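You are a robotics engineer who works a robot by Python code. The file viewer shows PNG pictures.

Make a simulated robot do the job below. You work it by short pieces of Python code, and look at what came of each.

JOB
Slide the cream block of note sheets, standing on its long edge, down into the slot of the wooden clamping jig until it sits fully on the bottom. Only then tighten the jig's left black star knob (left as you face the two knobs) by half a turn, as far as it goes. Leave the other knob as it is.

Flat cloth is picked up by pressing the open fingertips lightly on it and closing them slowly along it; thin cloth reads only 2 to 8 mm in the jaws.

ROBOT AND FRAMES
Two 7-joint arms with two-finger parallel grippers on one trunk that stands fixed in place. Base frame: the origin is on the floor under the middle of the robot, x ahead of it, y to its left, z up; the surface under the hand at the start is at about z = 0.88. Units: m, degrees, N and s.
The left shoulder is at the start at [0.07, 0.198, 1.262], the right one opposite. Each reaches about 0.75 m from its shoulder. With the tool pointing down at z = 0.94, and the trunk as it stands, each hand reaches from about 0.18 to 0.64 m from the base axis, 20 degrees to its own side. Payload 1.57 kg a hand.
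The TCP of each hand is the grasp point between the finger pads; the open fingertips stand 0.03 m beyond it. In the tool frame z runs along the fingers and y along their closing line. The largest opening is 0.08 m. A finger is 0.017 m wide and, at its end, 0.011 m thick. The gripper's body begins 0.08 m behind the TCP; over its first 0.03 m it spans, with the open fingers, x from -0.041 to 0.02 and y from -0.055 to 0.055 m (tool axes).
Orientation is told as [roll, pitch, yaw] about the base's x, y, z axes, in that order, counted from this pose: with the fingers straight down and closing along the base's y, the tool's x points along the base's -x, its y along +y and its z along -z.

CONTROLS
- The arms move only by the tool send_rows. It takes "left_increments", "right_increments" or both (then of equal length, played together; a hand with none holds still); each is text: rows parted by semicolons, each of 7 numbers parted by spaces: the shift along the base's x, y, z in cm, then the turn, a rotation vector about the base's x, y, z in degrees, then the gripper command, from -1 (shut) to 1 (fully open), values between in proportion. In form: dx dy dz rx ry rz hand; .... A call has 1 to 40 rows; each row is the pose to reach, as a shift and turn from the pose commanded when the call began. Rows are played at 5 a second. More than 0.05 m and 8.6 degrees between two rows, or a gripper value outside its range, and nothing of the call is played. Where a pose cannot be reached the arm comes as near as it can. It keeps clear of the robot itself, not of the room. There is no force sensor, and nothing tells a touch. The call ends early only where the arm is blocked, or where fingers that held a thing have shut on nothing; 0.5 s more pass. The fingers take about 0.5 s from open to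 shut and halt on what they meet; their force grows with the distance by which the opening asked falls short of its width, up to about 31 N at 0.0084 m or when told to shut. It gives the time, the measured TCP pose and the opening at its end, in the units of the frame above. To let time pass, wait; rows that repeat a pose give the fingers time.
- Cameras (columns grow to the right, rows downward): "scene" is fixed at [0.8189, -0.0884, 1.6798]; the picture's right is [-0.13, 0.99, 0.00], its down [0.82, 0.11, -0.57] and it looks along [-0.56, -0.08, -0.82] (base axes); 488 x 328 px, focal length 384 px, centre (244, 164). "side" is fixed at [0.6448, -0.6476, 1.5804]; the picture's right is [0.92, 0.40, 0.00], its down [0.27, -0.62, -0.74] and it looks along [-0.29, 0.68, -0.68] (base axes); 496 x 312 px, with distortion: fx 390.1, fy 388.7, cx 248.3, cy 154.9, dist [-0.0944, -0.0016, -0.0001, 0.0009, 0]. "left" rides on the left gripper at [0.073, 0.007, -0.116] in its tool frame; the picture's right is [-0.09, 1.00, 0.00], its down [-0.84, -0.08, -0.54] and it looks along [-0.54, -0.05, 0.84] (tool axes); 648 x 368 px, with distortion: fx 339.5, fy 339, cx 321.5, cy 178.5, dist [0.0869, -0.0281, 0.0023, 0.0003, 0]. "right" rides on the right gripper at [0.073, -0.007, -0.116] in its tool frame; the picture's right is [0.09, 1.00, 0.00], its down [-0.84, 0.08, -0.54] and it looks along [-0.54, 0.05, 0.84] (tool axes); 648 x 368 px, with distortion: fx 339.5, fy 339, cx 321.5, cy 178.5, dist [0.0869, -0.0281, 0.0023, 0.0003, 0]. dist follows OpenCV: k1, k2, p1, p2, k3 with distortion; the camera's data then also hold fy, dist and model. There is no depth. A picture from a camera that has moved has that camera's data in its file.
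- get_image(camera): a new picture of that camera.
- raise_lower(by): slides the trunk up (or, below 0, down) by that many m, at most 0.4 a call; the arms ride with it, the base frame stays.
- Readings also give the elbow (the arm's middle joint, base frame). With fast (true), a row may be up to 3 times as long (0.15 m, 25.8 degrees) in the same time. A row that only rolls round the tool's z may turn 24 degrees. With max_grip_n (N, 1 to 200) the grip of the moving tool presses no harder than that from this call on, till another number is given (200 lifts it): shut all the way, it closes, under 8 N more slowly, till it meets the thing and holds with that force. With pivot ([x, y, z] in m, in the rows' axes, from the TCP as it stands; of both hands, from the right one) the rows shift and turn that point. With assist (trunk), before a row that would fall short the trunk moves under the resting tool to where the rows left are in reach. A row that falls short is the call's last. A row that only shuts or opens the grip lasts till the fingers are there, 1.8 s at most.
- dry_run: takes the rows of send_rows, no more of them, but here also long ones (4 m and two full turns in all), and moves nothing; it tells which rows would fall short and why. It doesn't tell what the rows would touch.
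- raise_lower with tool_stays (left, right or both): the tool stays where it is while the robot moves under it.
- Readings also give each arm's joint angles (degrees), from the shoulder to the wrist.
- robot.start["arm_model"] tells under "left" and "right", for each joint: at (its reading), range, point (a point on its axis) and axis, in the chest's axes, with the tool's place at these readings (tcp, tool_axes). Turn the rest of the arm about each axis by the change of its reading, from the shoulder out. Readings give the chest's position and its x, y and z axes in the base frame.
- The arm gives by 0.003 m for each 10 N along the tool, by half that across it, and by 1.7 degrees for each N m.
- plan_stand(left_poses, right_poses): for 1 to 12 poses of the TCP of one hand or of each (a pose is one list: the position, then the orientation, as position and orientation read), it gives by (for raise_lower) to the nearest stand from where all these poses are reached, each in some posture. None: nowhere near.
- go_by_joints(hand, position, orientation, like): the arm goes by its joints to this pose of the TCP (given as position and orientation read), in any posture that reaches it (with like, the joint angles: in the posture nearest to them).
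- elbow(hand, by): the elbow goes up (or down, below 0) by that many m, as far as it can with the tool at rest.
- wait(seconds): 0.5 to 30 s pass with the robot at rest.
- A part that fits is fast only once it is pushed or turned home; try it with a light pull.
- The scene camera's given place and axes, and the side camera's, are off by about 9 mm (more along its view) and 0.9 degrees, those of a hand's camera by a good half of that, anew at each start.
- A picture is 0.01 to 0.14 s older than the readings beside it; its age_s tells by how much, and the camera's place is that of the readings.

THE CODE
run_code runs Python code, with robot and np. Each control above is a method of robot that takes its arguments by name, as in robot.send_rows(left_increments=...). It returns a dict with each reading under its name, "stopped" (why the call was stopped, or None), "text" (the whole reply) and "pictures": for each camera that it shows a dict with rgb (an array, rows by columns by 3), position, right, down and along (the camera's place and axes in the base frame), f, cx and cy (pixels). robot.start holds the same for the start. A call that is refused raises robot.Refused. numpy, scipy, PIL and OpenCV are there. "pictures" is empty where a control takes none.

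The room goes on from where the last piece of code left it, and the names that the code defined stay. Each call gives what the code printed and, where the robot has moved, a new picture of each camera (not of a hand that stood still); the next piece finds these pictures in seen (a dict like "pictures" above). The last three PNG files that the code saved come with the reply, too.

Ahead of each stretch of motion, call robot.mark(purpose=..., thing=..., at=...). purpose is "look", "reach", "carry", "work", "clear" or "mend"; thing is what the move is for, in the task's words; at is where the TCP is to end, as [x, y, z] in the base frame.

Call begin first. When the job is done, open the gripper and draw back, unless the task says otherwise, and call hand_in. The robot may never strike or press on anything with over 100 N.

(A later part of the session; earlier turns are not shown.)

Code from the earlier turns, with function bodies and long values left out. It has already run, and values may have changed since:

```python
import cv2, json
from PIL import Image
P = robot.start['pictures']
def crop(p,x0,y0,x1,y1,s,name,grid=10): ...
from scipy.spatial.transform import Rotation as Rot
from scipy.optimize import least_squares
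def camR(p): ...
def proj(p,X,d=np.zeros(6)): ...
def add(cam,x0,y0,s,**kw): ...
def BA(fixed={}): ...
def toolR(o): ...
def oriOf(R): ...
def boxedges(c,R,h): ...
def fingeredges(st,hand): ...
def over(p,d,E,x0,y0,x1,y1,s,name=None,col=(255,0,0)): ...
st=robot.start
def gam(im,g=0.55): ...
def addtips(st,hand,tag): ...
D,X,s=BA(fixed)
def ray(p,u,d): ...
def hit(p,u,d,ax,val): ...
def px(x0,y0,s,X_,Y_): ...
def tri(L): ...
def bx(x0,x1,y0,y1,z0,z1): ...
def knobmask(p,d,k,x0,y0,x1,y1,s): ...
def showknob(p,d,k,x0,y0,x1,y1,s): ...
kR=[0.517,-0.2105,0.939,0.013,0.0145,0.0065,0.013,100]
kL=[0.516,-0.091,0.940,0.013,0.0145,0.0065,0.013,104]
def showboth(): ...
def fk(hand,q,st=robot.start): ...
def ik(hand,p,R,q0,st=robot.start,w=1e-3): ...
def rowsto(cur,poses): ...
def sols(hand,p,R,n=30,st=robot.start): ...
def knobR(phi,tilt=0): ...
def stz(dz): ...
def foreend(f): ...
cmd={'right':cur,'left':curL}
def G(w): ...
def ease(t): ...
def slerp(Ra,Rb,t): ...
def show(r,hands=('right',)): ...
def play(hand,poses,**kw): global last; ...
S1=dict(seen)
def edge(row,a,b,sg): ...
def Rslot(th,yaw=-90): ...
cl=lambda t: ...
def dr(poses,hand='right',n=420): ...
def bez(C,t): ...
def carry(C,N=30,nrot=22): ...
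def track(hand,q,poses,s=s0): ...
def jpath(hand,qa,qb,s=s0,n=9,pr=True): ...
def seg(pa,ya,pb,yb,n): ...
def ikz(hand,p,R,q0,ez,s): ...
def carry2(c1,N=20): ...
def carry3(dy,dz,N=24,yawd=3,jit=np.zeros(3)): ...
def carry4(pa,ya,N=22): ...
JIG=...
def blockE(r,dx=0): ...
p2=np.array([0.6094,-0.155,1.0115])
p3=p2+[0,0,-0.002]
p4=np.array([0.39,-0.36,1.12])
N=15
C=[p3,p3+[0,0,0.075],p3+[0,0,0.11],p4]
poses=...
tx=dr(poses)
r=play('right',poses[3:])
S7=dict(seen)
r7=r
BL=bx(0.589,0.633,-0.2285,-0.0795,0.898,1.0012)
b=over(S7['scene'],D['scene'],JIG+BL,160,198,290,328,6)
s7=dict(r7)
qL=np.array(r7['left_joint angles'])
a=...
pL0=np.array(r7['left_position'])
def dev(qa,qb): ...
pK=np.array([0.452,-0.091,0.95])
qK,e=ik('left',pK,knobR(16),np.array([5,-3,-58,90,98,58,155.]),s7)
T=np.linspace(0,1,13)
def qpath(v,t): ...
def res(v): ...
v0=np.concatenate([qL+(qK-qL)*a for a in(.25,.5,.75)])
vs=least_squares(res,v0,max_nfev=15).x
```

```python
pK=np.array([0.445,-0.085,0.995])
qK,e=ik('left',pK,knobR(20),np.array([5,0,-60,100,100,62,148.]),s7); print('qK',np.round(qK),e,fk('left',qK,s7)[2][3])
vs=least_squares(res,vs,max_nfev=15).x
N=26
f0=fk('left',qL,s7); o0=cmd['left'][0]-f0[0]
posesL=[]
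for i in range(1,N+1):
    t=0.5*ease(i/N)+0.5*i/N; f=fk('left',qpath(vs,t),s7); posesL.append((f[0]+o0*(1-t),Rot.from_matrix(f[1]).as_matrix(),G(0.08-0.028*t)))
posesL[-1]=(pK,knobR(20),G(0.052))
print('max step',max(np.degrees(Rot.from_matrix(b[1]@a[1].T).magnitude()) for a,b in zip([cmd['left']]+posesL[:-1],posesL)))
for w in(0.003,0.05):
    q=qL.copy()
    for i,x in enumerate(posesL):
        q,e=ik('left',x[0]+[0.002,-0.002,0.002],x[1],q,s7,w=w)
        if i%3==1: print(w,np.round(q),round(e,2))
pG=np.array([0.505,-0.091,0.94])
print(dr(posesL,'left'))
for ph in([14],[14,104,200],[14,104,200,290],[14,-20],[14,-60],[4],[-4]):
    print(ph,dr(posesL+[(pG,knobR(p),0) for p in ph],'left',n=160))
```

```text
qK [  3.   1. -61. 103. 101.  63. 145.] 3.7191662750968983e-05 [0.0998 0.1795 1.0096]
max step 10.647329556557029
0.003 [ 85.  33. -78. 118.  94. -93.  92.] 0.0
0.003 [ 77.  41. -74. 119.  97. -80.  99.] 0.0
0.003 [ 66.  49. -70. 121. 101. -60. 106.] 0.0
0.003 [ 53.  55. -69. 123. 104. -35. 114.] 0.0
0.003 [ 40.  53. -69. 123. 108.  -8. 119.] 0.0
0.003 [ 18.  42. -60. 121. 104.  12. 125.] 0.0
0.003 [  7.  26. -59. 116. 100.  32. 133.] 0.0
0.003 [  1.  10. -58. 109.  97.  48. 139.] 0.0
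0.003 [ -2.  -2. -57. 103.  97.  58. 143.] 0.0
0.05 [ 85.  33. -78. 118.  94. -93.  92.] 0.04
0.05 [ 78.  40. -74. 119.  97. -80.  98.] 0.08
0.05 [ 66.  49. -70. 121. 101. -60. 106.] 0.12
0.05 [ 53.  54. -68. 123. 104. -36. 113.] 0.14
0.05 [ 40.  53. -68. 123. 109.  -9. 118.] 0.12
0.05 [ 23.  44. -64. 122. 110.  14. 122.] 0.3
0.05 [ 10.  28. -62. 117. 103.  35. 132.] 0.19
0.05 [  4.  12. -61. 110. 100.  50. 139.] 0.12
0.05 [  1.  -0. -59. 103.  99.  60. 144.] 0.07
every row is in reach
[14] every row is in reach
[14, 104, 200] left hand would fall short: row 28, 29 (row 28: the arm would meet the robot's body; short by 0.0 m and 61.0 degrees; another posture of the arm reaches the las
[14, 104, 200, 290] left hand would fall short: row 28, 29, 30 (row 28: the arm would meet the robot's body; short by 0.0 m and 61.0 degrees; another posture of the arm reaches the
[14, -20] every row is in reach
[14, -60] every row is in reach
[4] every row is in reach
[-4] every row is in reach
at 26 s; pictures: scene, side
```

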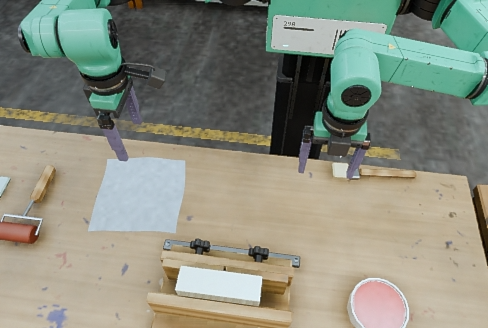

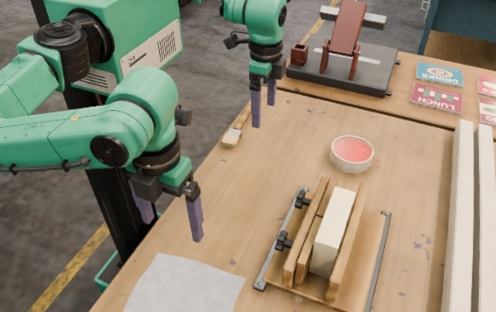

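```python
def mkL(pK_,phi,seed,N=28):
    global pK,qK
    pK=np.array(pK_); qK,e=ik('left',pK,knobR(phi),np.array(seed,float),s7)
    v=least_squares(res,vs,max_nfev=10).x
    ts=np.linspace(0,1,101);F=[fk('left',qpath(v,t),s7) for t in ts]
    L=np.r_[0,np.cumsum([np.degrees(Rot.from_matrix(b[1]@a[1].T).magnitude()) for a,b in zip(F[:-1],F[1:])])]
    w=np.minimum(1,np.minimum(np.arange(1,N+1),np.arange(N,0,-1))/3); u=np.cumsum(w)/w.sum()
    ps=[]
    for t in np.interp(u*L[-1],L,ts):
        f=fk('left',qpath(v,t),s7); ps.append((f[0]+o0*(1-t),Rot.from_matrix(f[1]).as_matrix(),G(0.08-0.028*t)))
    ps[-1]=(pK,knobR(phi),G(0.052)); print('qK',np.round(qK),'step',L[-1]/w.sum(),'elbow',F[-1][2][3]); return ps
opts=[]
for seed in([5,0,-60,100,100,62,148.],[20,6,-75,100,112,77,150.],[35,8,-85,100,125,90,155.]):
    ps=mkL([0.445,-0.085,0.995],20,seed); opts.append(ps)
    print(dr(ps,'left'))
    for ph in(list(range(14,200,18)),[14,-20,-60,-100,-140]):
        print('  G',ph[-1],dr(ps+[(pG,knobR(p),0) for p in ph],'left',n=200))
    for ph in(list(range(44,330,24)),[0,-20,-60,-100,-140]):
        print('  K',ph[-1],dr(ps+[(pK,knobR(p),0) for p in ph],'left',n=200))
```

```text
qK [  3.   1. -61. 103. 101.  63. 145.] step 8.7785099656943 elbow [0.0998 0.1795 1.0096]
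every row is in reach
  G 194 left hand would fall short: row 34 (row 34: the arm would meet the robot's body; short by 0.0 m and 329.0 degrees; another posture of the arm reaches the last pose; with assist the robot looks for a p
  G -140 every row is in reach
  K 308 left hand would fall short: row 31, 37, 38, 39, 40 (row 31: the arm would meet the robot's body; short by 0.0 m and 288.0 degrees; another posture of the arm reaches the last pose; with assist the rob
  K -140 every row is in reach
qK [ 19.   7. -74. 103. 113.  78. 149.] step 8.781237069377788 elbow [0.1633 0.2018 1.0243]
every row is in reach
  G 194 left hand would fall short: row 34 (row 34: the arm would meet the robot's body; short by 0.0 m and 328.0 degrees; another posture of the arm reaches the last pose; with assist the robot looks for a p
  G -140 every row is in reach
  K 308 left hand would fall short: row 31, 37, 38, 39, 40 (row 31: the arm would meet the robot's body; short by 0.0 m and 288.0 degrees; another posture of the arm reaches the last pose; with assist the rob
  K -140 every row is in reach
qK [ 34.   8. -87. 101. 125.  89. 155.] step 8.785526554326921 elbow [0.2156 0.2054 1.0519]
every row is in reach
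  G 194 left hand would fall short: row 34 (row 34: the arm would meet the robot's body; short by 0.0 m and 328.0 degrees; another posture of the arm reaches the last pose; with assist the robot looks for a p
  G -140 every row is in reach
  K 308 left hand would fall short: row 31, 37, 38, 39, 40 (row 31: the arm would meet the robot's body; short by 0.0 m and 288.0 degrees; another posture of the arm reaches the last pose; with assist the rob
  K -140 every row is in reach
at 26 s; pictures: scene, side
```

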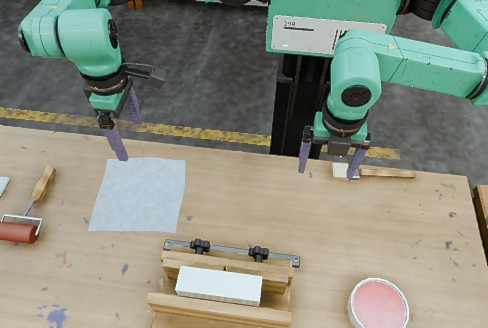

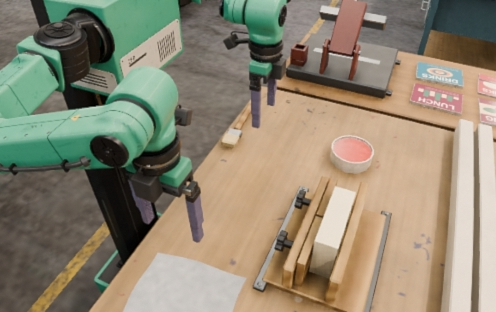

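```python
def rowsto(cur,poses):
    p0,Rc=cur; out=[]; prev=np.zeros(3)
    for p,R,g in poses:
        rv=np.degrees(Rot.from_matrix(R@Rc.T).as_rotvec()); n=np.linalg.norm(rv)
        if n>1e-6: rv=min([rv,rv-360*rv/n],key=lambda v:np.linalg.norm(v-prev))
        prev=rv; d=(np.array(p)-p0)*100
        out.append(' '.join('%.3f'%x for x in [*d,*rv,g]))
    return '; '.join(out)
for ps in opts:
    for ph in(list(range(14,200,18)),):
        print('  G',ph[-1],dr(ps+[(pG,knobR(p),0) for p in ph],'left',n=200))
    for ph in(list(range(44,330,24)),list(range(0,-240,-20))):
        print('  K',ph[-1],dr(ps+[(pK,knobR(p),0) for p in ph],'left',n=200))
```

```text
G 194 left hand would fall short: row 24, 25, 26, 27, 28, 29, 30, 31, 32, 33, 34, 35, 36, 37, 38, 39 (row 24: the arm would meet the robot's body; short by 0.002 m and 4.0 degrees; another posture of the ar
  K 308 left hand would fall short: row 24, 25, 26, 27, 28, 29, 30, 31, 32, 33, 34, 35, 36, 37 (row 24: the arm would meet the robot's body; short by 0.002 m and 4.0 degrees; another posture of the arm reache
  K -220 left hand would fall short: row 24, 25, 26, 27, 28, 29, 30, 31, 32, 33, 34, 35, 36 (row 24: the arm would meet the robot's body; short by 0.002 m and 4.0 degrees; another posture of the arm reaches th
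  G 194 every row is in reach
  K 308 every row is in reach
  K -220 left hand would fall short: row 30, 31, 32, 33, 34, 35, 36, 37, 38, 39 (row 30: joint 7 at its end (1 is at the shoulder); short by 0.0 m and 20.0 degrees; another posture of the arm reaches the last 
  G 194 every row is in reach
  K 308 every row is in reach
  K -220 left hand would fall short: row 30, 31, 32, 33, 34, 35, 36, 37, 38, 39 (row 30: joint 7 at its end (1 is at the shoulder); short by 0.0 m and 20.0 degrees; another posture of the arm reaches the last
at 26 s; pictures: scene, side
```

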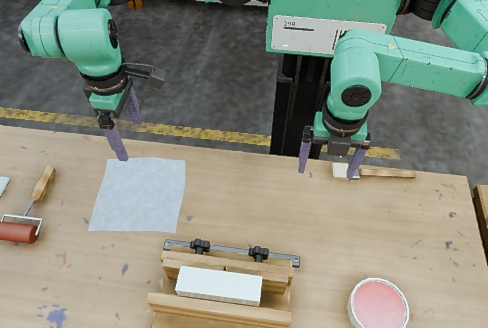

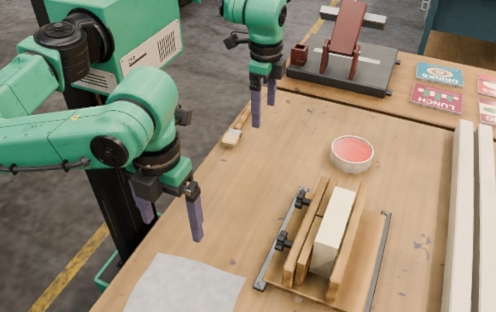

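```python
ps=mkL([0.445,-0.085,0.995],20,[30,8,-82,100,121,86,153.],N=30)
t1=dr(ps+[(pG,knobR(p),0) for p in range(14,200,23)],'left'); t2=dr(ps+[(pK,knobR(p),0) for p in (0,-20,-40)],'left',n=130); print(t1,t2)
assert t1.startswith('every') and 'joint 7' in t2
robot.mark(purpose='reach',thing="the jig's left black star knob",at=pG.tolist())
r=play('left',ps)
```

```text
qK [ 30.   8. -83. 102. 121.  86. 153.] step 8.156475879369301 elbow [0.1998 0.2059 1.042 ]
every row is in reach left hand would fall short: row 32, 33 (row 32: joint 7 at its end (1 is at the shoulder); short by 0.001 m and 20.0 degrees; anot
stopped None clock 33.6 chest [0.0027, -0.002, 1.2622]
left [0.4443, -0.0832, 0.9958] [89.8, 20.3, -89.9] 0.0529 [-9.8, -6.8, -51.0, 103.4, 88.6, 49.0, 143.5] [0.0439, 0.1466, 1.0159]
at 34 s; pictures: scene, left, side
```

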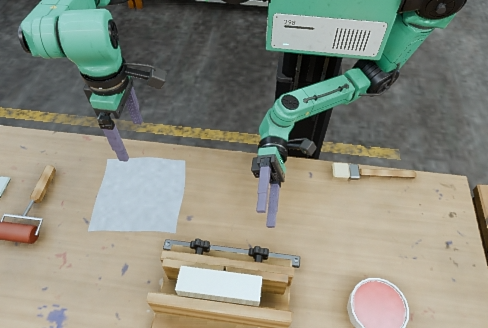

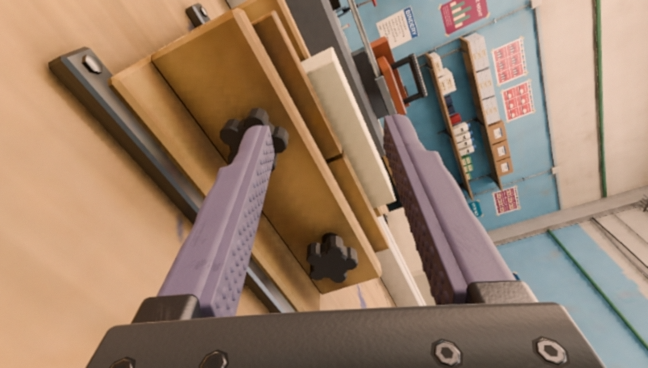

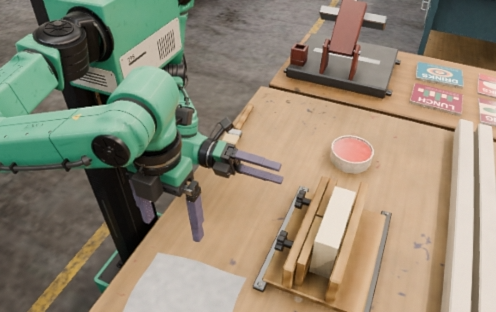

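```python
S8=dict(seen); r8=r
a=showknob(S8['left'],D['left'],kL,205,90,305,190,7); b=showknob(S8['left'],D['left'],kR,280,210,380,310,7)
Image.fromarray(np.hstack([a,b])).save('a.png')
a=showknob(S1['right'],D['right'],kL,280,285,340,345,10); b=showknob(S1['right'],D['right'],kR,170,250,230,310,10)
Image.fromarray(np.hstack([a,b])).save('b.png')
E=fingeredges(r8,'left')+JIG+boxedges(X['S2'],np.eye(3),np.array([.002,.002,0]))
over(S8['left'],D['left'],E,30,0,480,320,3,'c.png')
pP=np.array([0.468,-0.091,0.94])
ap=[(pK+(pP-pK)*i/5,knobR(20-6*i/5),0) for i in range(1,6)]+[(pP+(pG-pP)*i/3,knobR(14),0) for i in range(1,4)]
print(dr(ap+[(pG,knobR(p),0) for p in range(14,206,12)],'left'))
q=np.array(r8['left_joint angles'])
for x in ap+[(pG,knobR(p),0) for p in range(14,206,24)]:
    q,e=ik('left',x[0],x[1],q,s7,w=0.003); print(np.round(q),fk('left',q,s7)[2][3])
```

```text
every row is in reach
[ -8.  -7. -51. 100.  88.  49. 147.] [0.0542 0.1445 1.014 ]
[ -7.  -8. -51.  97.  87.  50. 151.] [0.0605 0.143  1.0139]
[ -5.  -8. -51.  94.  86.  50. 155.] [0.0671 0.1412 1.0141]
[ -4.  -9. -51.  90.  85.  51. 159.] [0.0742 0.139  1.0146]
[ -2.  -9. -51.  86.  84.  51. 164.] [0.0816 0.1364 1.0154]
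[ -0. -10. -50.  84.  85.  50. 164.] [0.0904 0.1332 1.0167]
[  2. -11. -49.  82.  85.  50. 164.] [0.0994 0.1299 1.0184]
[  4. -12. -48.  79.  86.  49. 165.] [0.1088 0.1266 1.0206]
[  4. -12. -48.  79.  86.  49. 165.] [0.1088 0.1266 1.0206]
[  4. -12. -47.  79.  85.  48. 141.] [0.1071 0.125  1.0208]
[  3. -13. -47.  79.  84.  48. 117.] [0.1051 0.1231 1.0211]
[  3. -13. -46.  79.  83.  47.  93.] [0.1027 0.1209 1.0215]
[  2. -14. -45.  79.  82.  46.  69.] [0.1    0.1181 1.0221]
[  1. -15. -44.  79.  80.  45.  46.] [0.0967 0.1146 1.023 ]
[ -0. -16. -43.  79.  78.  44.  22.] [0.0929 0.1103 1.0242]
[ -1. -18. -41.  79.  75.  42.  -2.] [0.0885 0.105  1.0259]
at 34 s; pictures: scene, side, a.png, b.png, c.png
```

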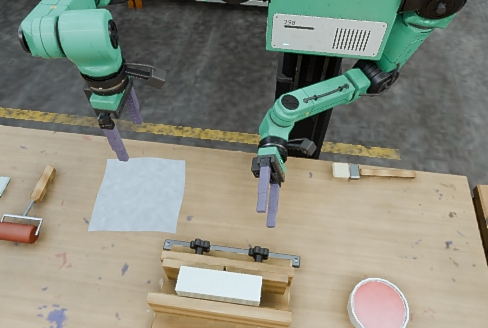

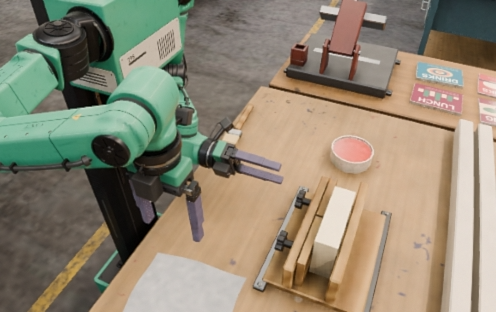

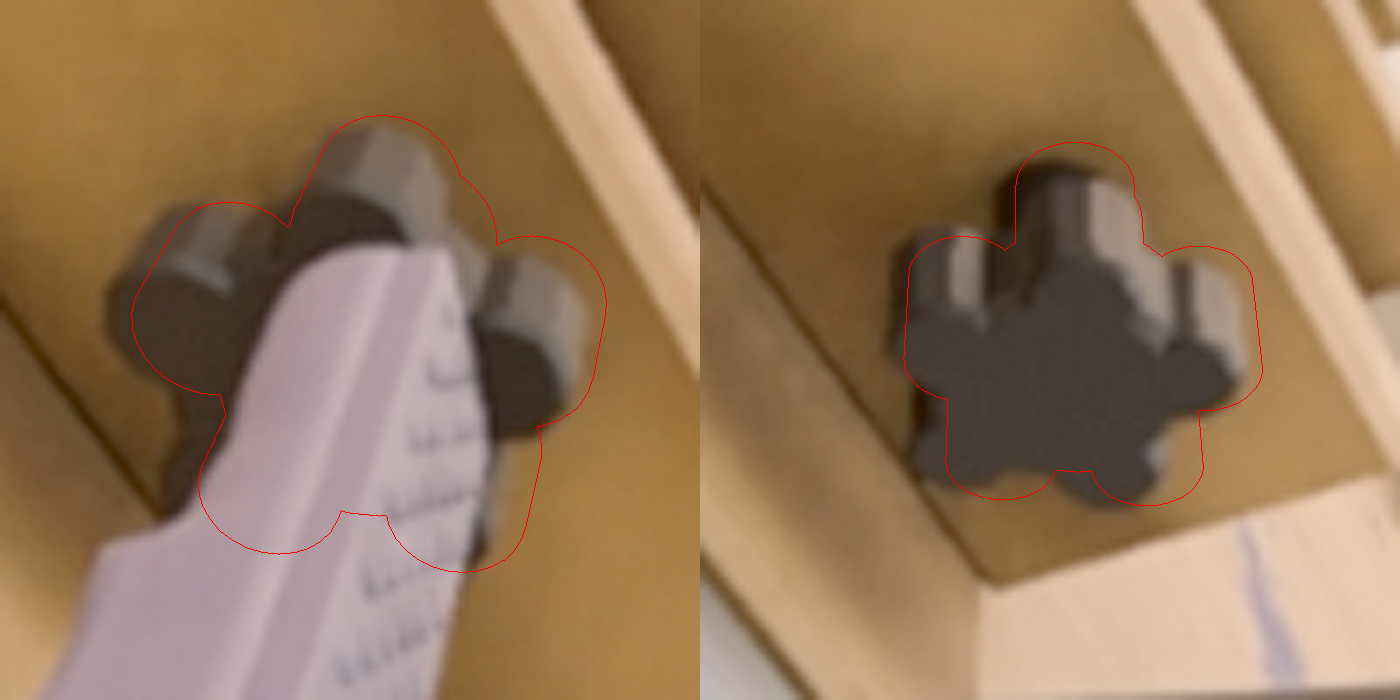

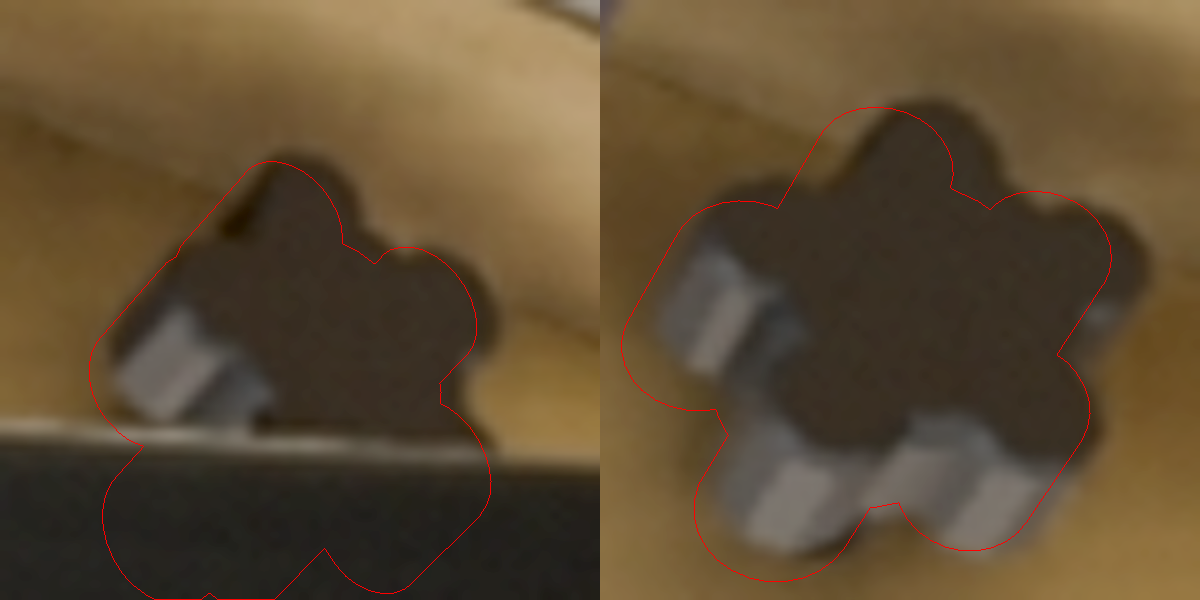

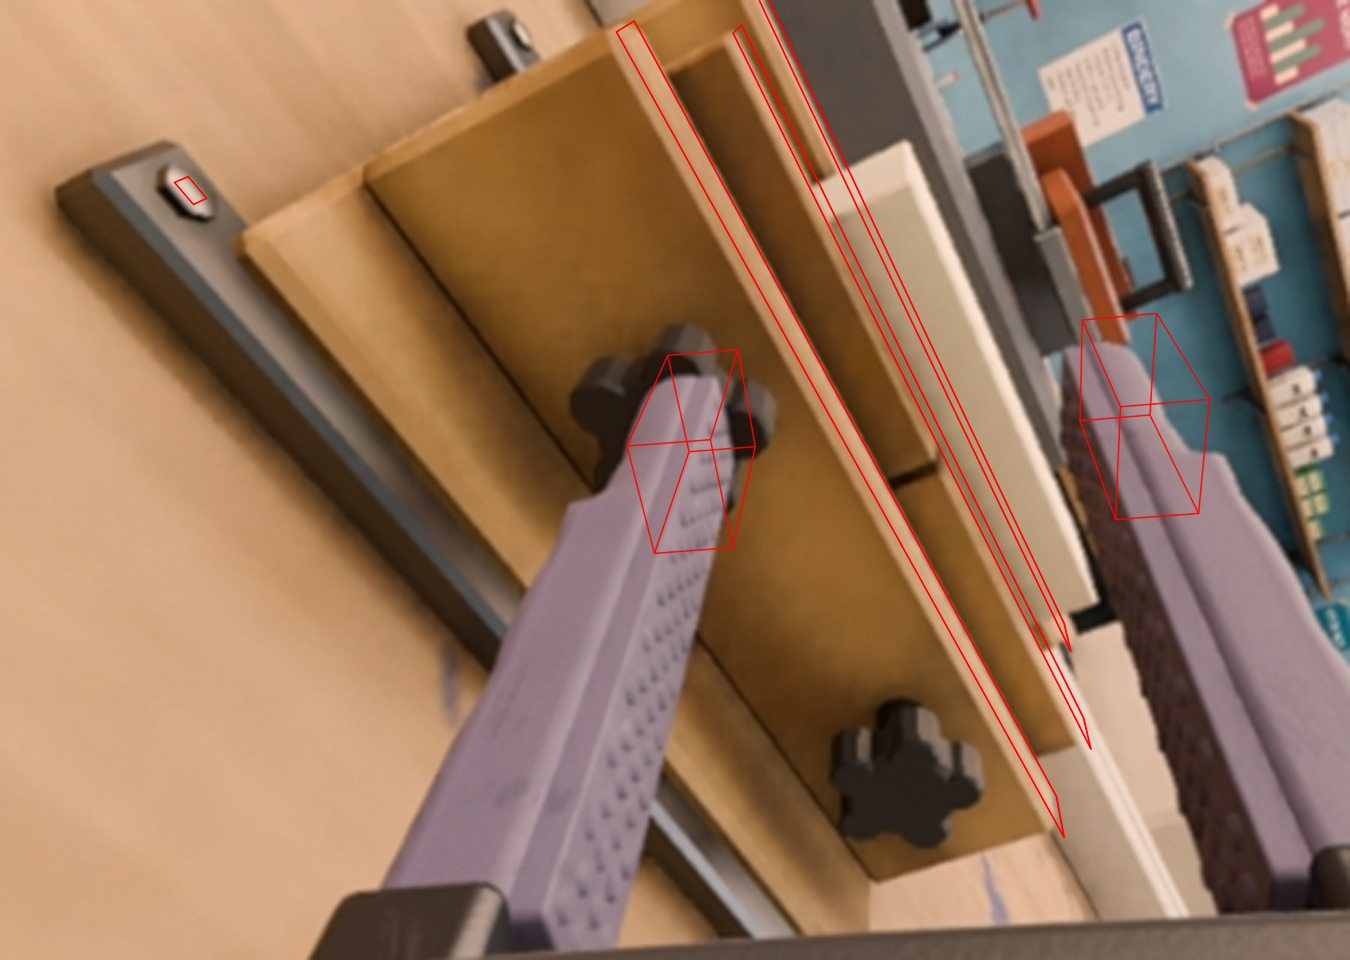

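```python
g=robot.get_image(camera='left'); print(g['text']); print(g.keys())
def toolfrom(pic,hand='left'):
    Rt=toolR(st[hand+'_orientation']); Rrel=Rt.T@camR(P[hand]); trel=Rt.T@(P[hand]['position']-np.array(st[hand+'_position']))
    R=camR(pic)@Rrel.T; return pic['position']-R@trel,R
print('trel start',toolR(st['left_orientation']).T@(P['left']['position']-np.array(st['left_position'])))
print('trel now',toolR(r8['left_orientation']).T@(S8['left']['position']-np.array(r8['left_position'])))
for pic in(S8['left'],g['pictures']['left']):
    p,R=toolfrom(pic); print(p,oriOf(R),pic['position'])
E=fingeredges(r8,'left')
a=over(S8['side'],D['side'],E,240,140,320,220,8);b=over(S8['scene'],D['scene'],E,230,190,310,270,8)
Image.fromarray(np.hstack([a,b])).save('a.png')
crop(S8['left'],30,0,480,320,3,'b.png')
```

```text
taken
dict_keys(['stopped', 'text', 'taken', 'pictures'])
trel start [ 0.0739  0.0073 -0.1155]
trel now [ 0.0709  0.0038 -0.1169]
[ 0.4428 -0.085   0.9914] [ 89.7952  20.2905 -89.9872] [ 0.3273 -0.0184  1.0243]
[ 0.4428 -0.085   0.9914] [ 89.7952  20.2905 -89.9872] [ 0.3273 -0.0184  1.0243]
at 34 s; pictures: a.png, b.png
```

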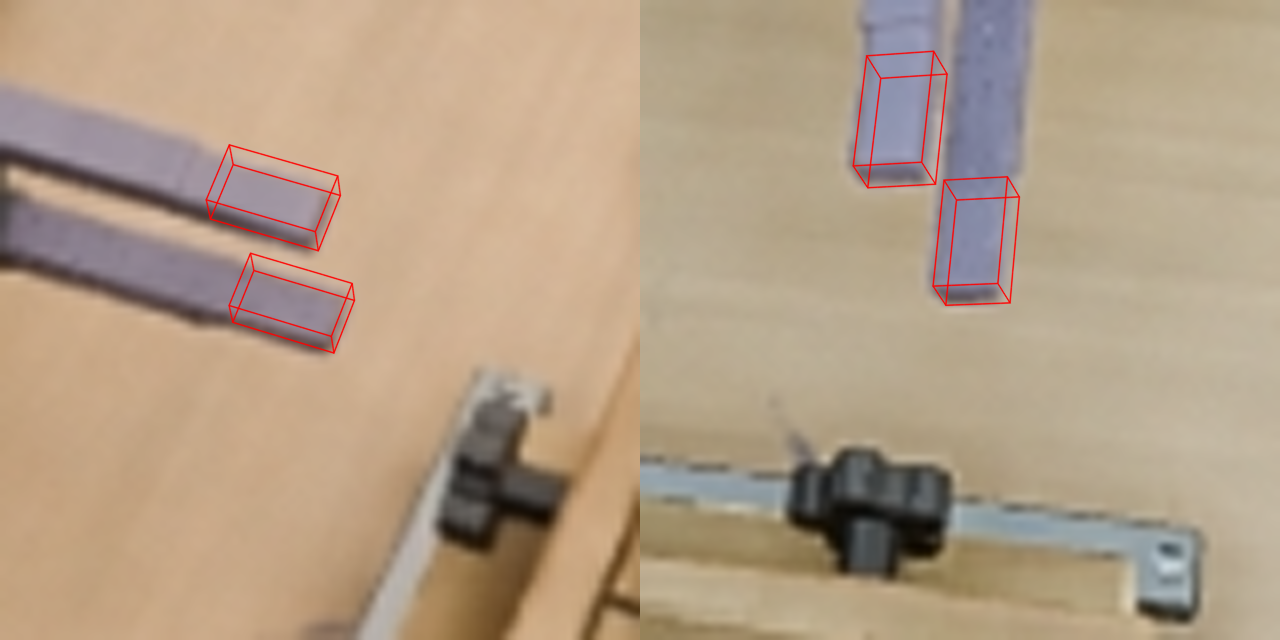

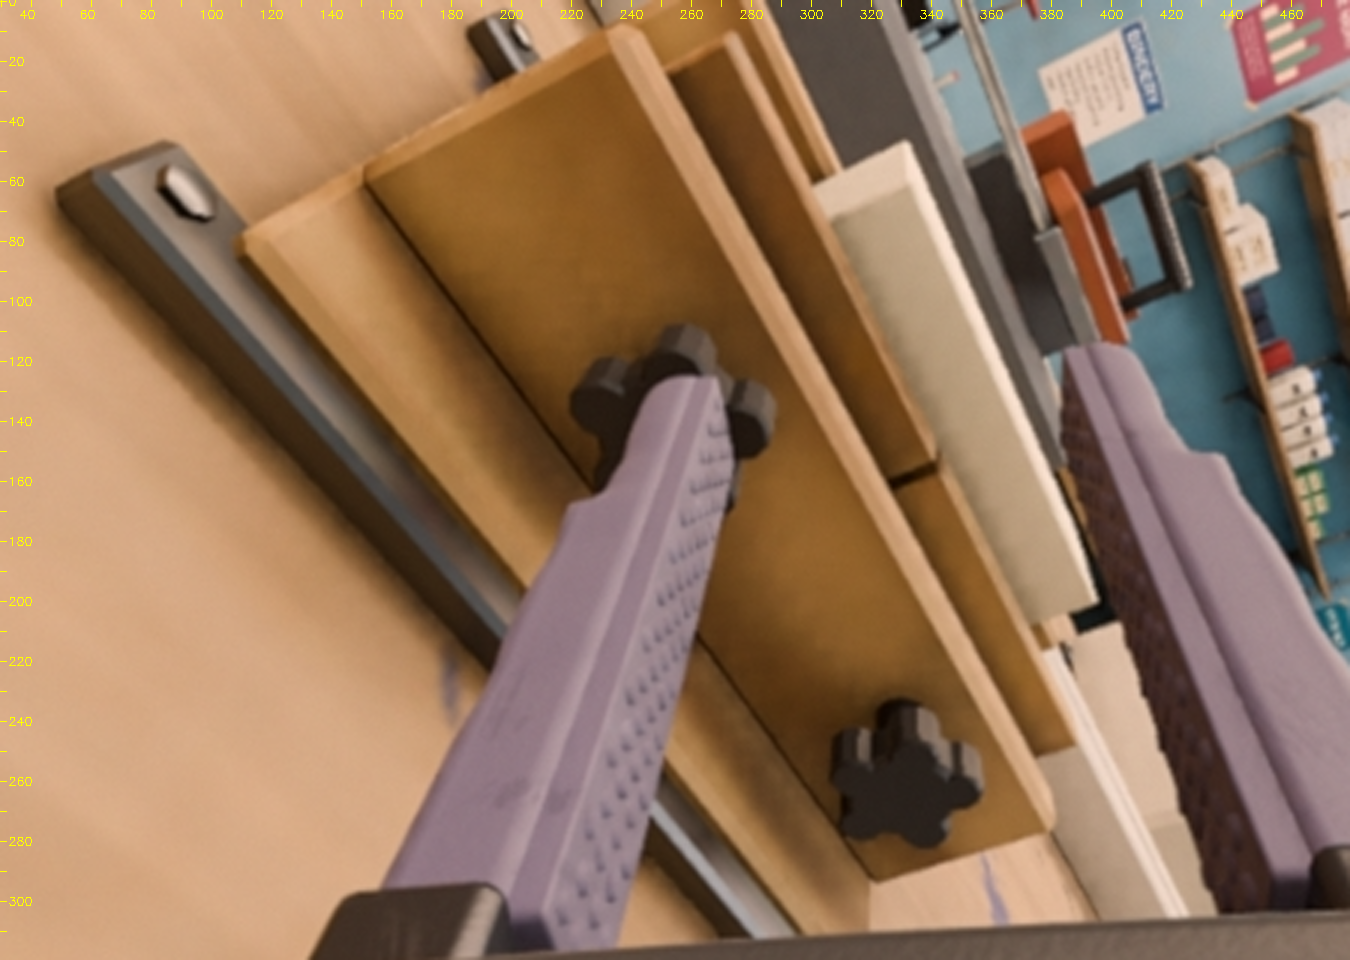

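```python
pP=np.array([0.476,-0.091,0.9405]); N=6
C=[pK,np.array([0.45,-0.091,0.9405]),pP]
poses=[(bez(C,ease(i/N)),knobR(20-2*i/N),G(0.052)) for i in range(1,N+1)]
robot.mark(purpose='reach',thing="the jig's left black star knob",at=pG.tolist())
r=play('left',poses)
```

```text
stopped None clock 36.0 chest [0.0025, -0.002, 1.2604]
left [0.4744, -0.0899, 0.9402] [90.0, 18.2, -89.7] 0.0529 [3.3, -6.3, -55.0, 84.9, 90.3, 55.5, 159.6] [0.102, 0.1472, 1.0162]
at 36 s; pictures: scene, left, side
```

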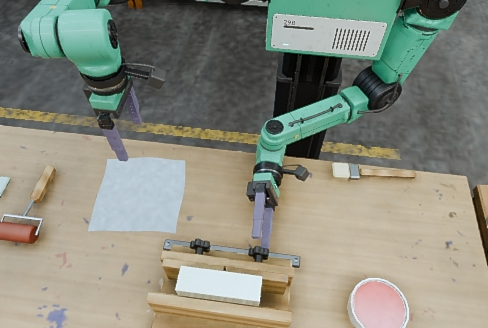

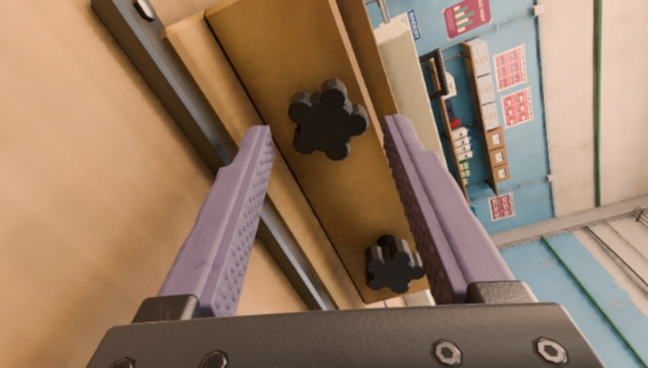

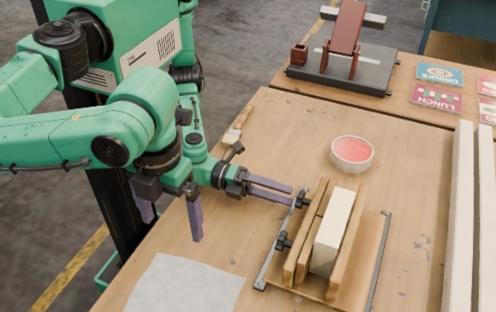

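```python
S9=dict(seen); r9=r
Rt=toolR(st['left_orientation']); Rrel=Rt.T@camR(P['left']); trel=Rt.T@(P['left']['position']-np.array(st['left_position']))
def picat(pic,p,R):
    q=dict(pic); Rc=R@Rrel; q['position']=np.array(p)+R@trel; q['right'],q['down'],q['along']=Rc.T; return q
def contour(pic,x0,y0,x1,y1,s=6,thr=None):
    im=cv2.resize(pic['rgb'][y0:y1,x0:x1],None,fx=s,fy=s,interpolation=cv2.INTER_CUBIC).astype(float)
    d=cv2.GaussianBlur(im[:,:,0]-im[:,:,2],(0,0),2); m=((d<(thr or 48))&(im[:,:,2]<135)).astype(np.uint8)
    n,lab=cv2.connectedComponents(m); m=(lab==lab[m.shape[0]//2,m.shape[1]//2]).astype(np.uint8)
    c=max(cv2.findContours(m,cv2.RETR_EXTERNAL,cv2.CHAIN_APPROX_NONE)[0],key=len)[:,0]; return c[::6]
from scipy.ndimage import distance_transform_edt as edt
def fitknob(pic,k0,free,box,s=6):
    c=contour(pic,*box,s); k0=np.array(k0,float); sc=np.array([.001]*7+[3.])
    def rs(v):
        k=k0.copy(); k[free]+=(v-10)*sc[free]; m=knobmask(pic,D['left'],k,*box,s)>0
        sd=edt(~m)-edt(m); return sd[c[:,1],c[:,0]]/s
    o=least_squares(rs,np.full(len(free),10.),diff_step=0.03,loss='soft_l1',f_scale=0.7,max_nfev=25); k=k0.copy(); k[free]+=(o.x-10)*sc[free]; return k,np.sqrt(np.mean(o.fun**2))
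pc9=picat(S9['left'],pP,knobR(18))
kL2,e=fitknob(pc9,kL,[1,2,3,4,5,6,7],(280,70,376,168)); print(kL2,e)
k=kL2.copy();k[1]=-0.211
kR2,e=fitknob(pc9,k,[1,2,7],(358,228,424,300)); print(kR2,e)
pc8=picat(S8['left'],pK,knobR(20))
kR3,e=fitknob(pc8,k,[1,2,7],(298,226,364,290)); print(kR3,e)
a=showknob(pc9,D['left'],kL2,278,70,378,170,7); b=showknob(pc9,D['left'],kR2,340,210,440,310,7)
Image.fromarray(np.hstack([a,b])).save('a.png')
fake={'left_position':pP,'left_orientation':oriOf(knobR(18)),'left_grip_width':0.0529}
E=fingeredges(fake,'left')
a=over(S9['side'],D['side'],E,250,160,330,225,8);b=over(S9['scene'],D['scene'],E,220,205,300,270,8)
c=showknob(S9['side'],D['side'],kL2,282,184,322,214,16);d=showknob(S9['scene'],D['scene'],kL2,240,238,280,268,16)
Image.fromarray(np.vstack([np.hstack([a,b]),np.hstack([c,d])])).save('b.png')
over(pc9,D['left'],E+JIG+bx(0.551,0.551,-0.28,-0.022,0.898,0.961)+boxedges(X['S2'],np.eye(3),np.array([.002,.002,0])),80,0,480,320,3,'c.png')
```

```text
[  0.516   -0.0903   0.9405   0.0116   0.0142   0.0066   0.0148 108.1988] 0.633778735055712
[  0.516   -0.2044   0.9401   0.0116   0.0142   0.0066   0.0148 108.2225] 6.81290471463754
[  0.516   -0.206    0.942    0.0116   0.0142   0.0066   0.0148 108.2639] 1.1903839249960027
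at 36 s; pictures: a.png, b.png, c.png
```

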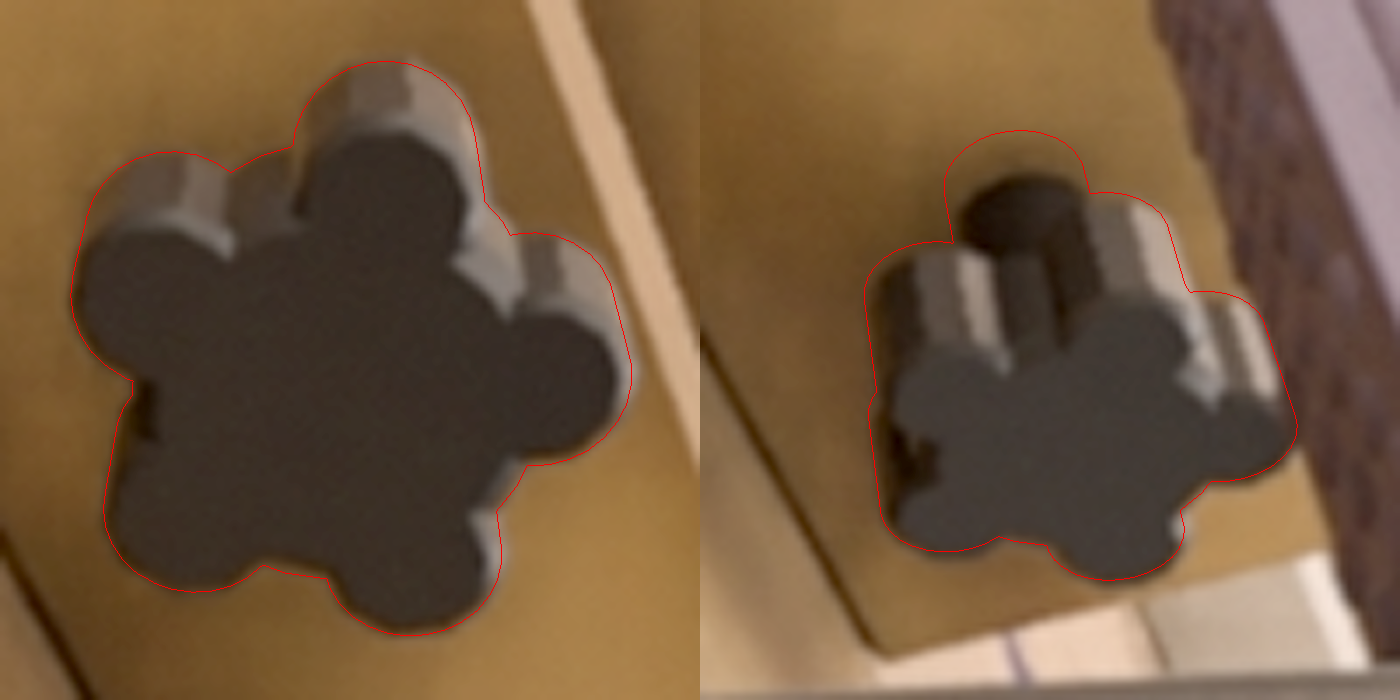

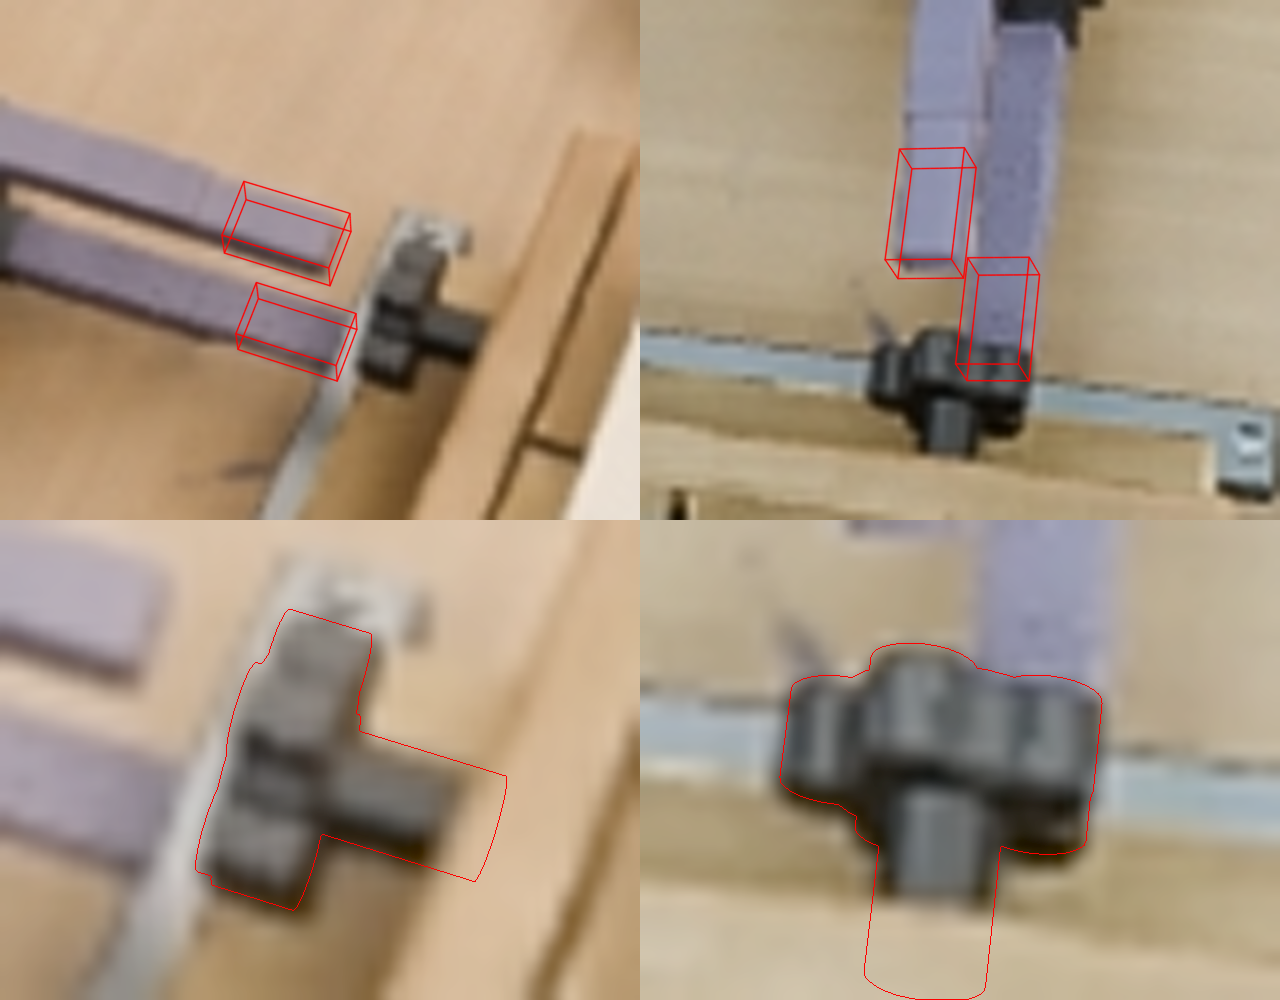

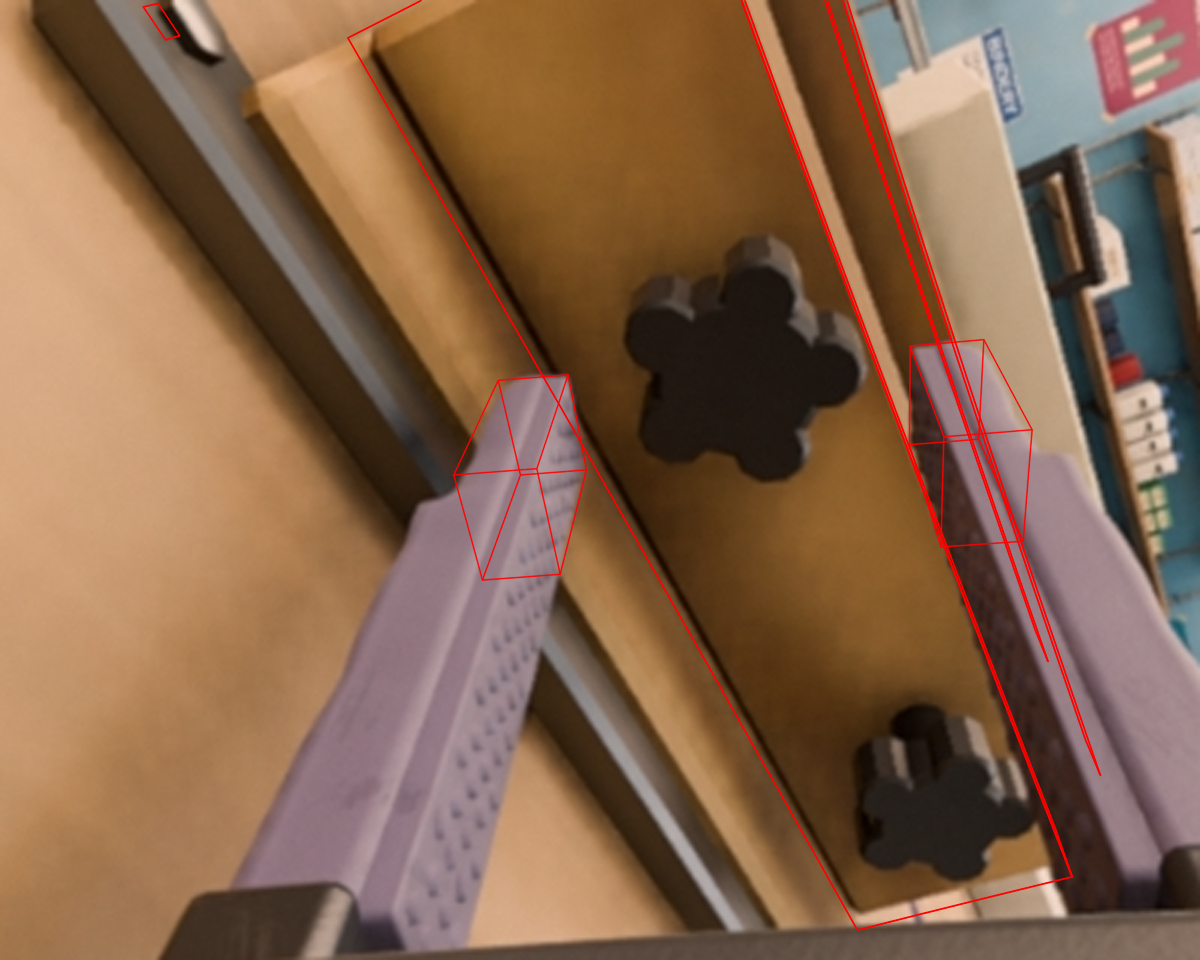

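```python
AX=np.array([0.508,-0.091,0.9395])
def kp(phi,ecc=0.0013,dx=0): return AX+np.array([dx,ecc*np.cos(np.radians(phi+90)),ecc*np.sin(np.radians(phi+90))])
pg=kp(18)
poses=[(pP+(pg-pP)*ease(i/4),knobR(18),G(0.052)) for i in range(1,5)]+[(pg,knobR(18),G(0.046)),(pg,knobR(18),-1)]
robot.mark(purpose='reach',thing="the jig's left black star knob",at=pg.tolist())
r=play('left',poses)
```

```text
stopped None clock 38.7 chest [0.0023, -0.0017, 1.2602]
left [0.5083, -0.0893, 0.9425] [90.0, 18.3, -90.1] 0.0398 [11.7, -5.8, -56.5, 79.7, 97.1, 56.4, 160.7] [0.1375, 0.1508, 1.023]
at 39 s; pictures: scene, left, side
```

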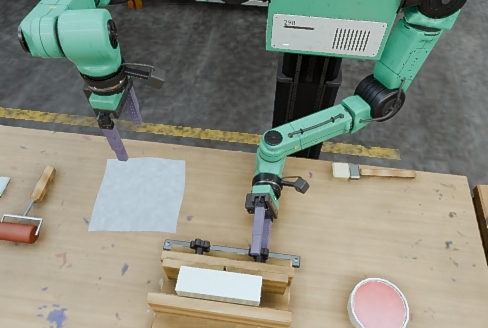

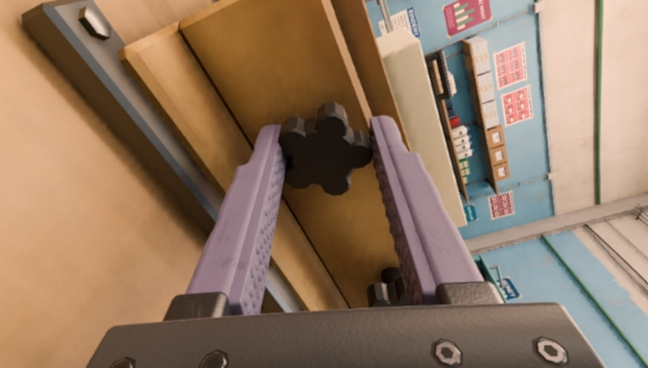

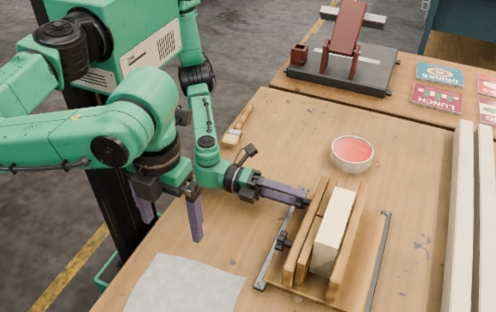

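```python
S10=dict(seen); r10=r
Rk=knobR(18); Rc=Rk@Rrel; cc=pg+Rk@trel-Rc[:,2]*0.011
hb=np.array([.012,.010,.011])
E=boxedges(cc,Rc,hb)
a=over(S10['scene'],D['scene'],E,240,155,320,225,8);b=over(S10['side'],D['side'],E,210,135,290,205,8)
a2=over(S10['scene'],D['scene'],[],240,155,320,225,8);b2=over(S10['side'],D['side'],[],210,135,290,205,8)
Image.fromarray(gam(np.vstack([np.hstack([a,b]),np.hstack([a2,b2])]),0.7)).save('a.png')
V=np.array([Rk.T@(v-pg) for e in E for v in e]); print(V.min(0),V.max(0))
for ph in(194,198,201,204,207): print(ph,(V@knobR(ph).T+kp(ph))[:,2].min())
pc10=picat(S10['left'],pg,Rk)
k=kL2.copy();k[:3]=[0.518,-0.091,0.9395]
a=showknob(pc10,D['left'],k,260,85,400,215,7); Image.fromarray(a).save('b.png')
print(dr([(kp(p),knobR(p),-1) for p in range(18,206,8)],'left'))
```

```text
[ 0.0644 -0.0054 -0.1394] [ 0.0952  0.0212 -0.1101]
194 0.8952049921261158
198 0.889398748175951
201 0.8852027446141035
204 0.8811555660551129
207 0.8772683055340935
every row is in reach
at 39 s; pictures: scene, side, a.png, b.png
```

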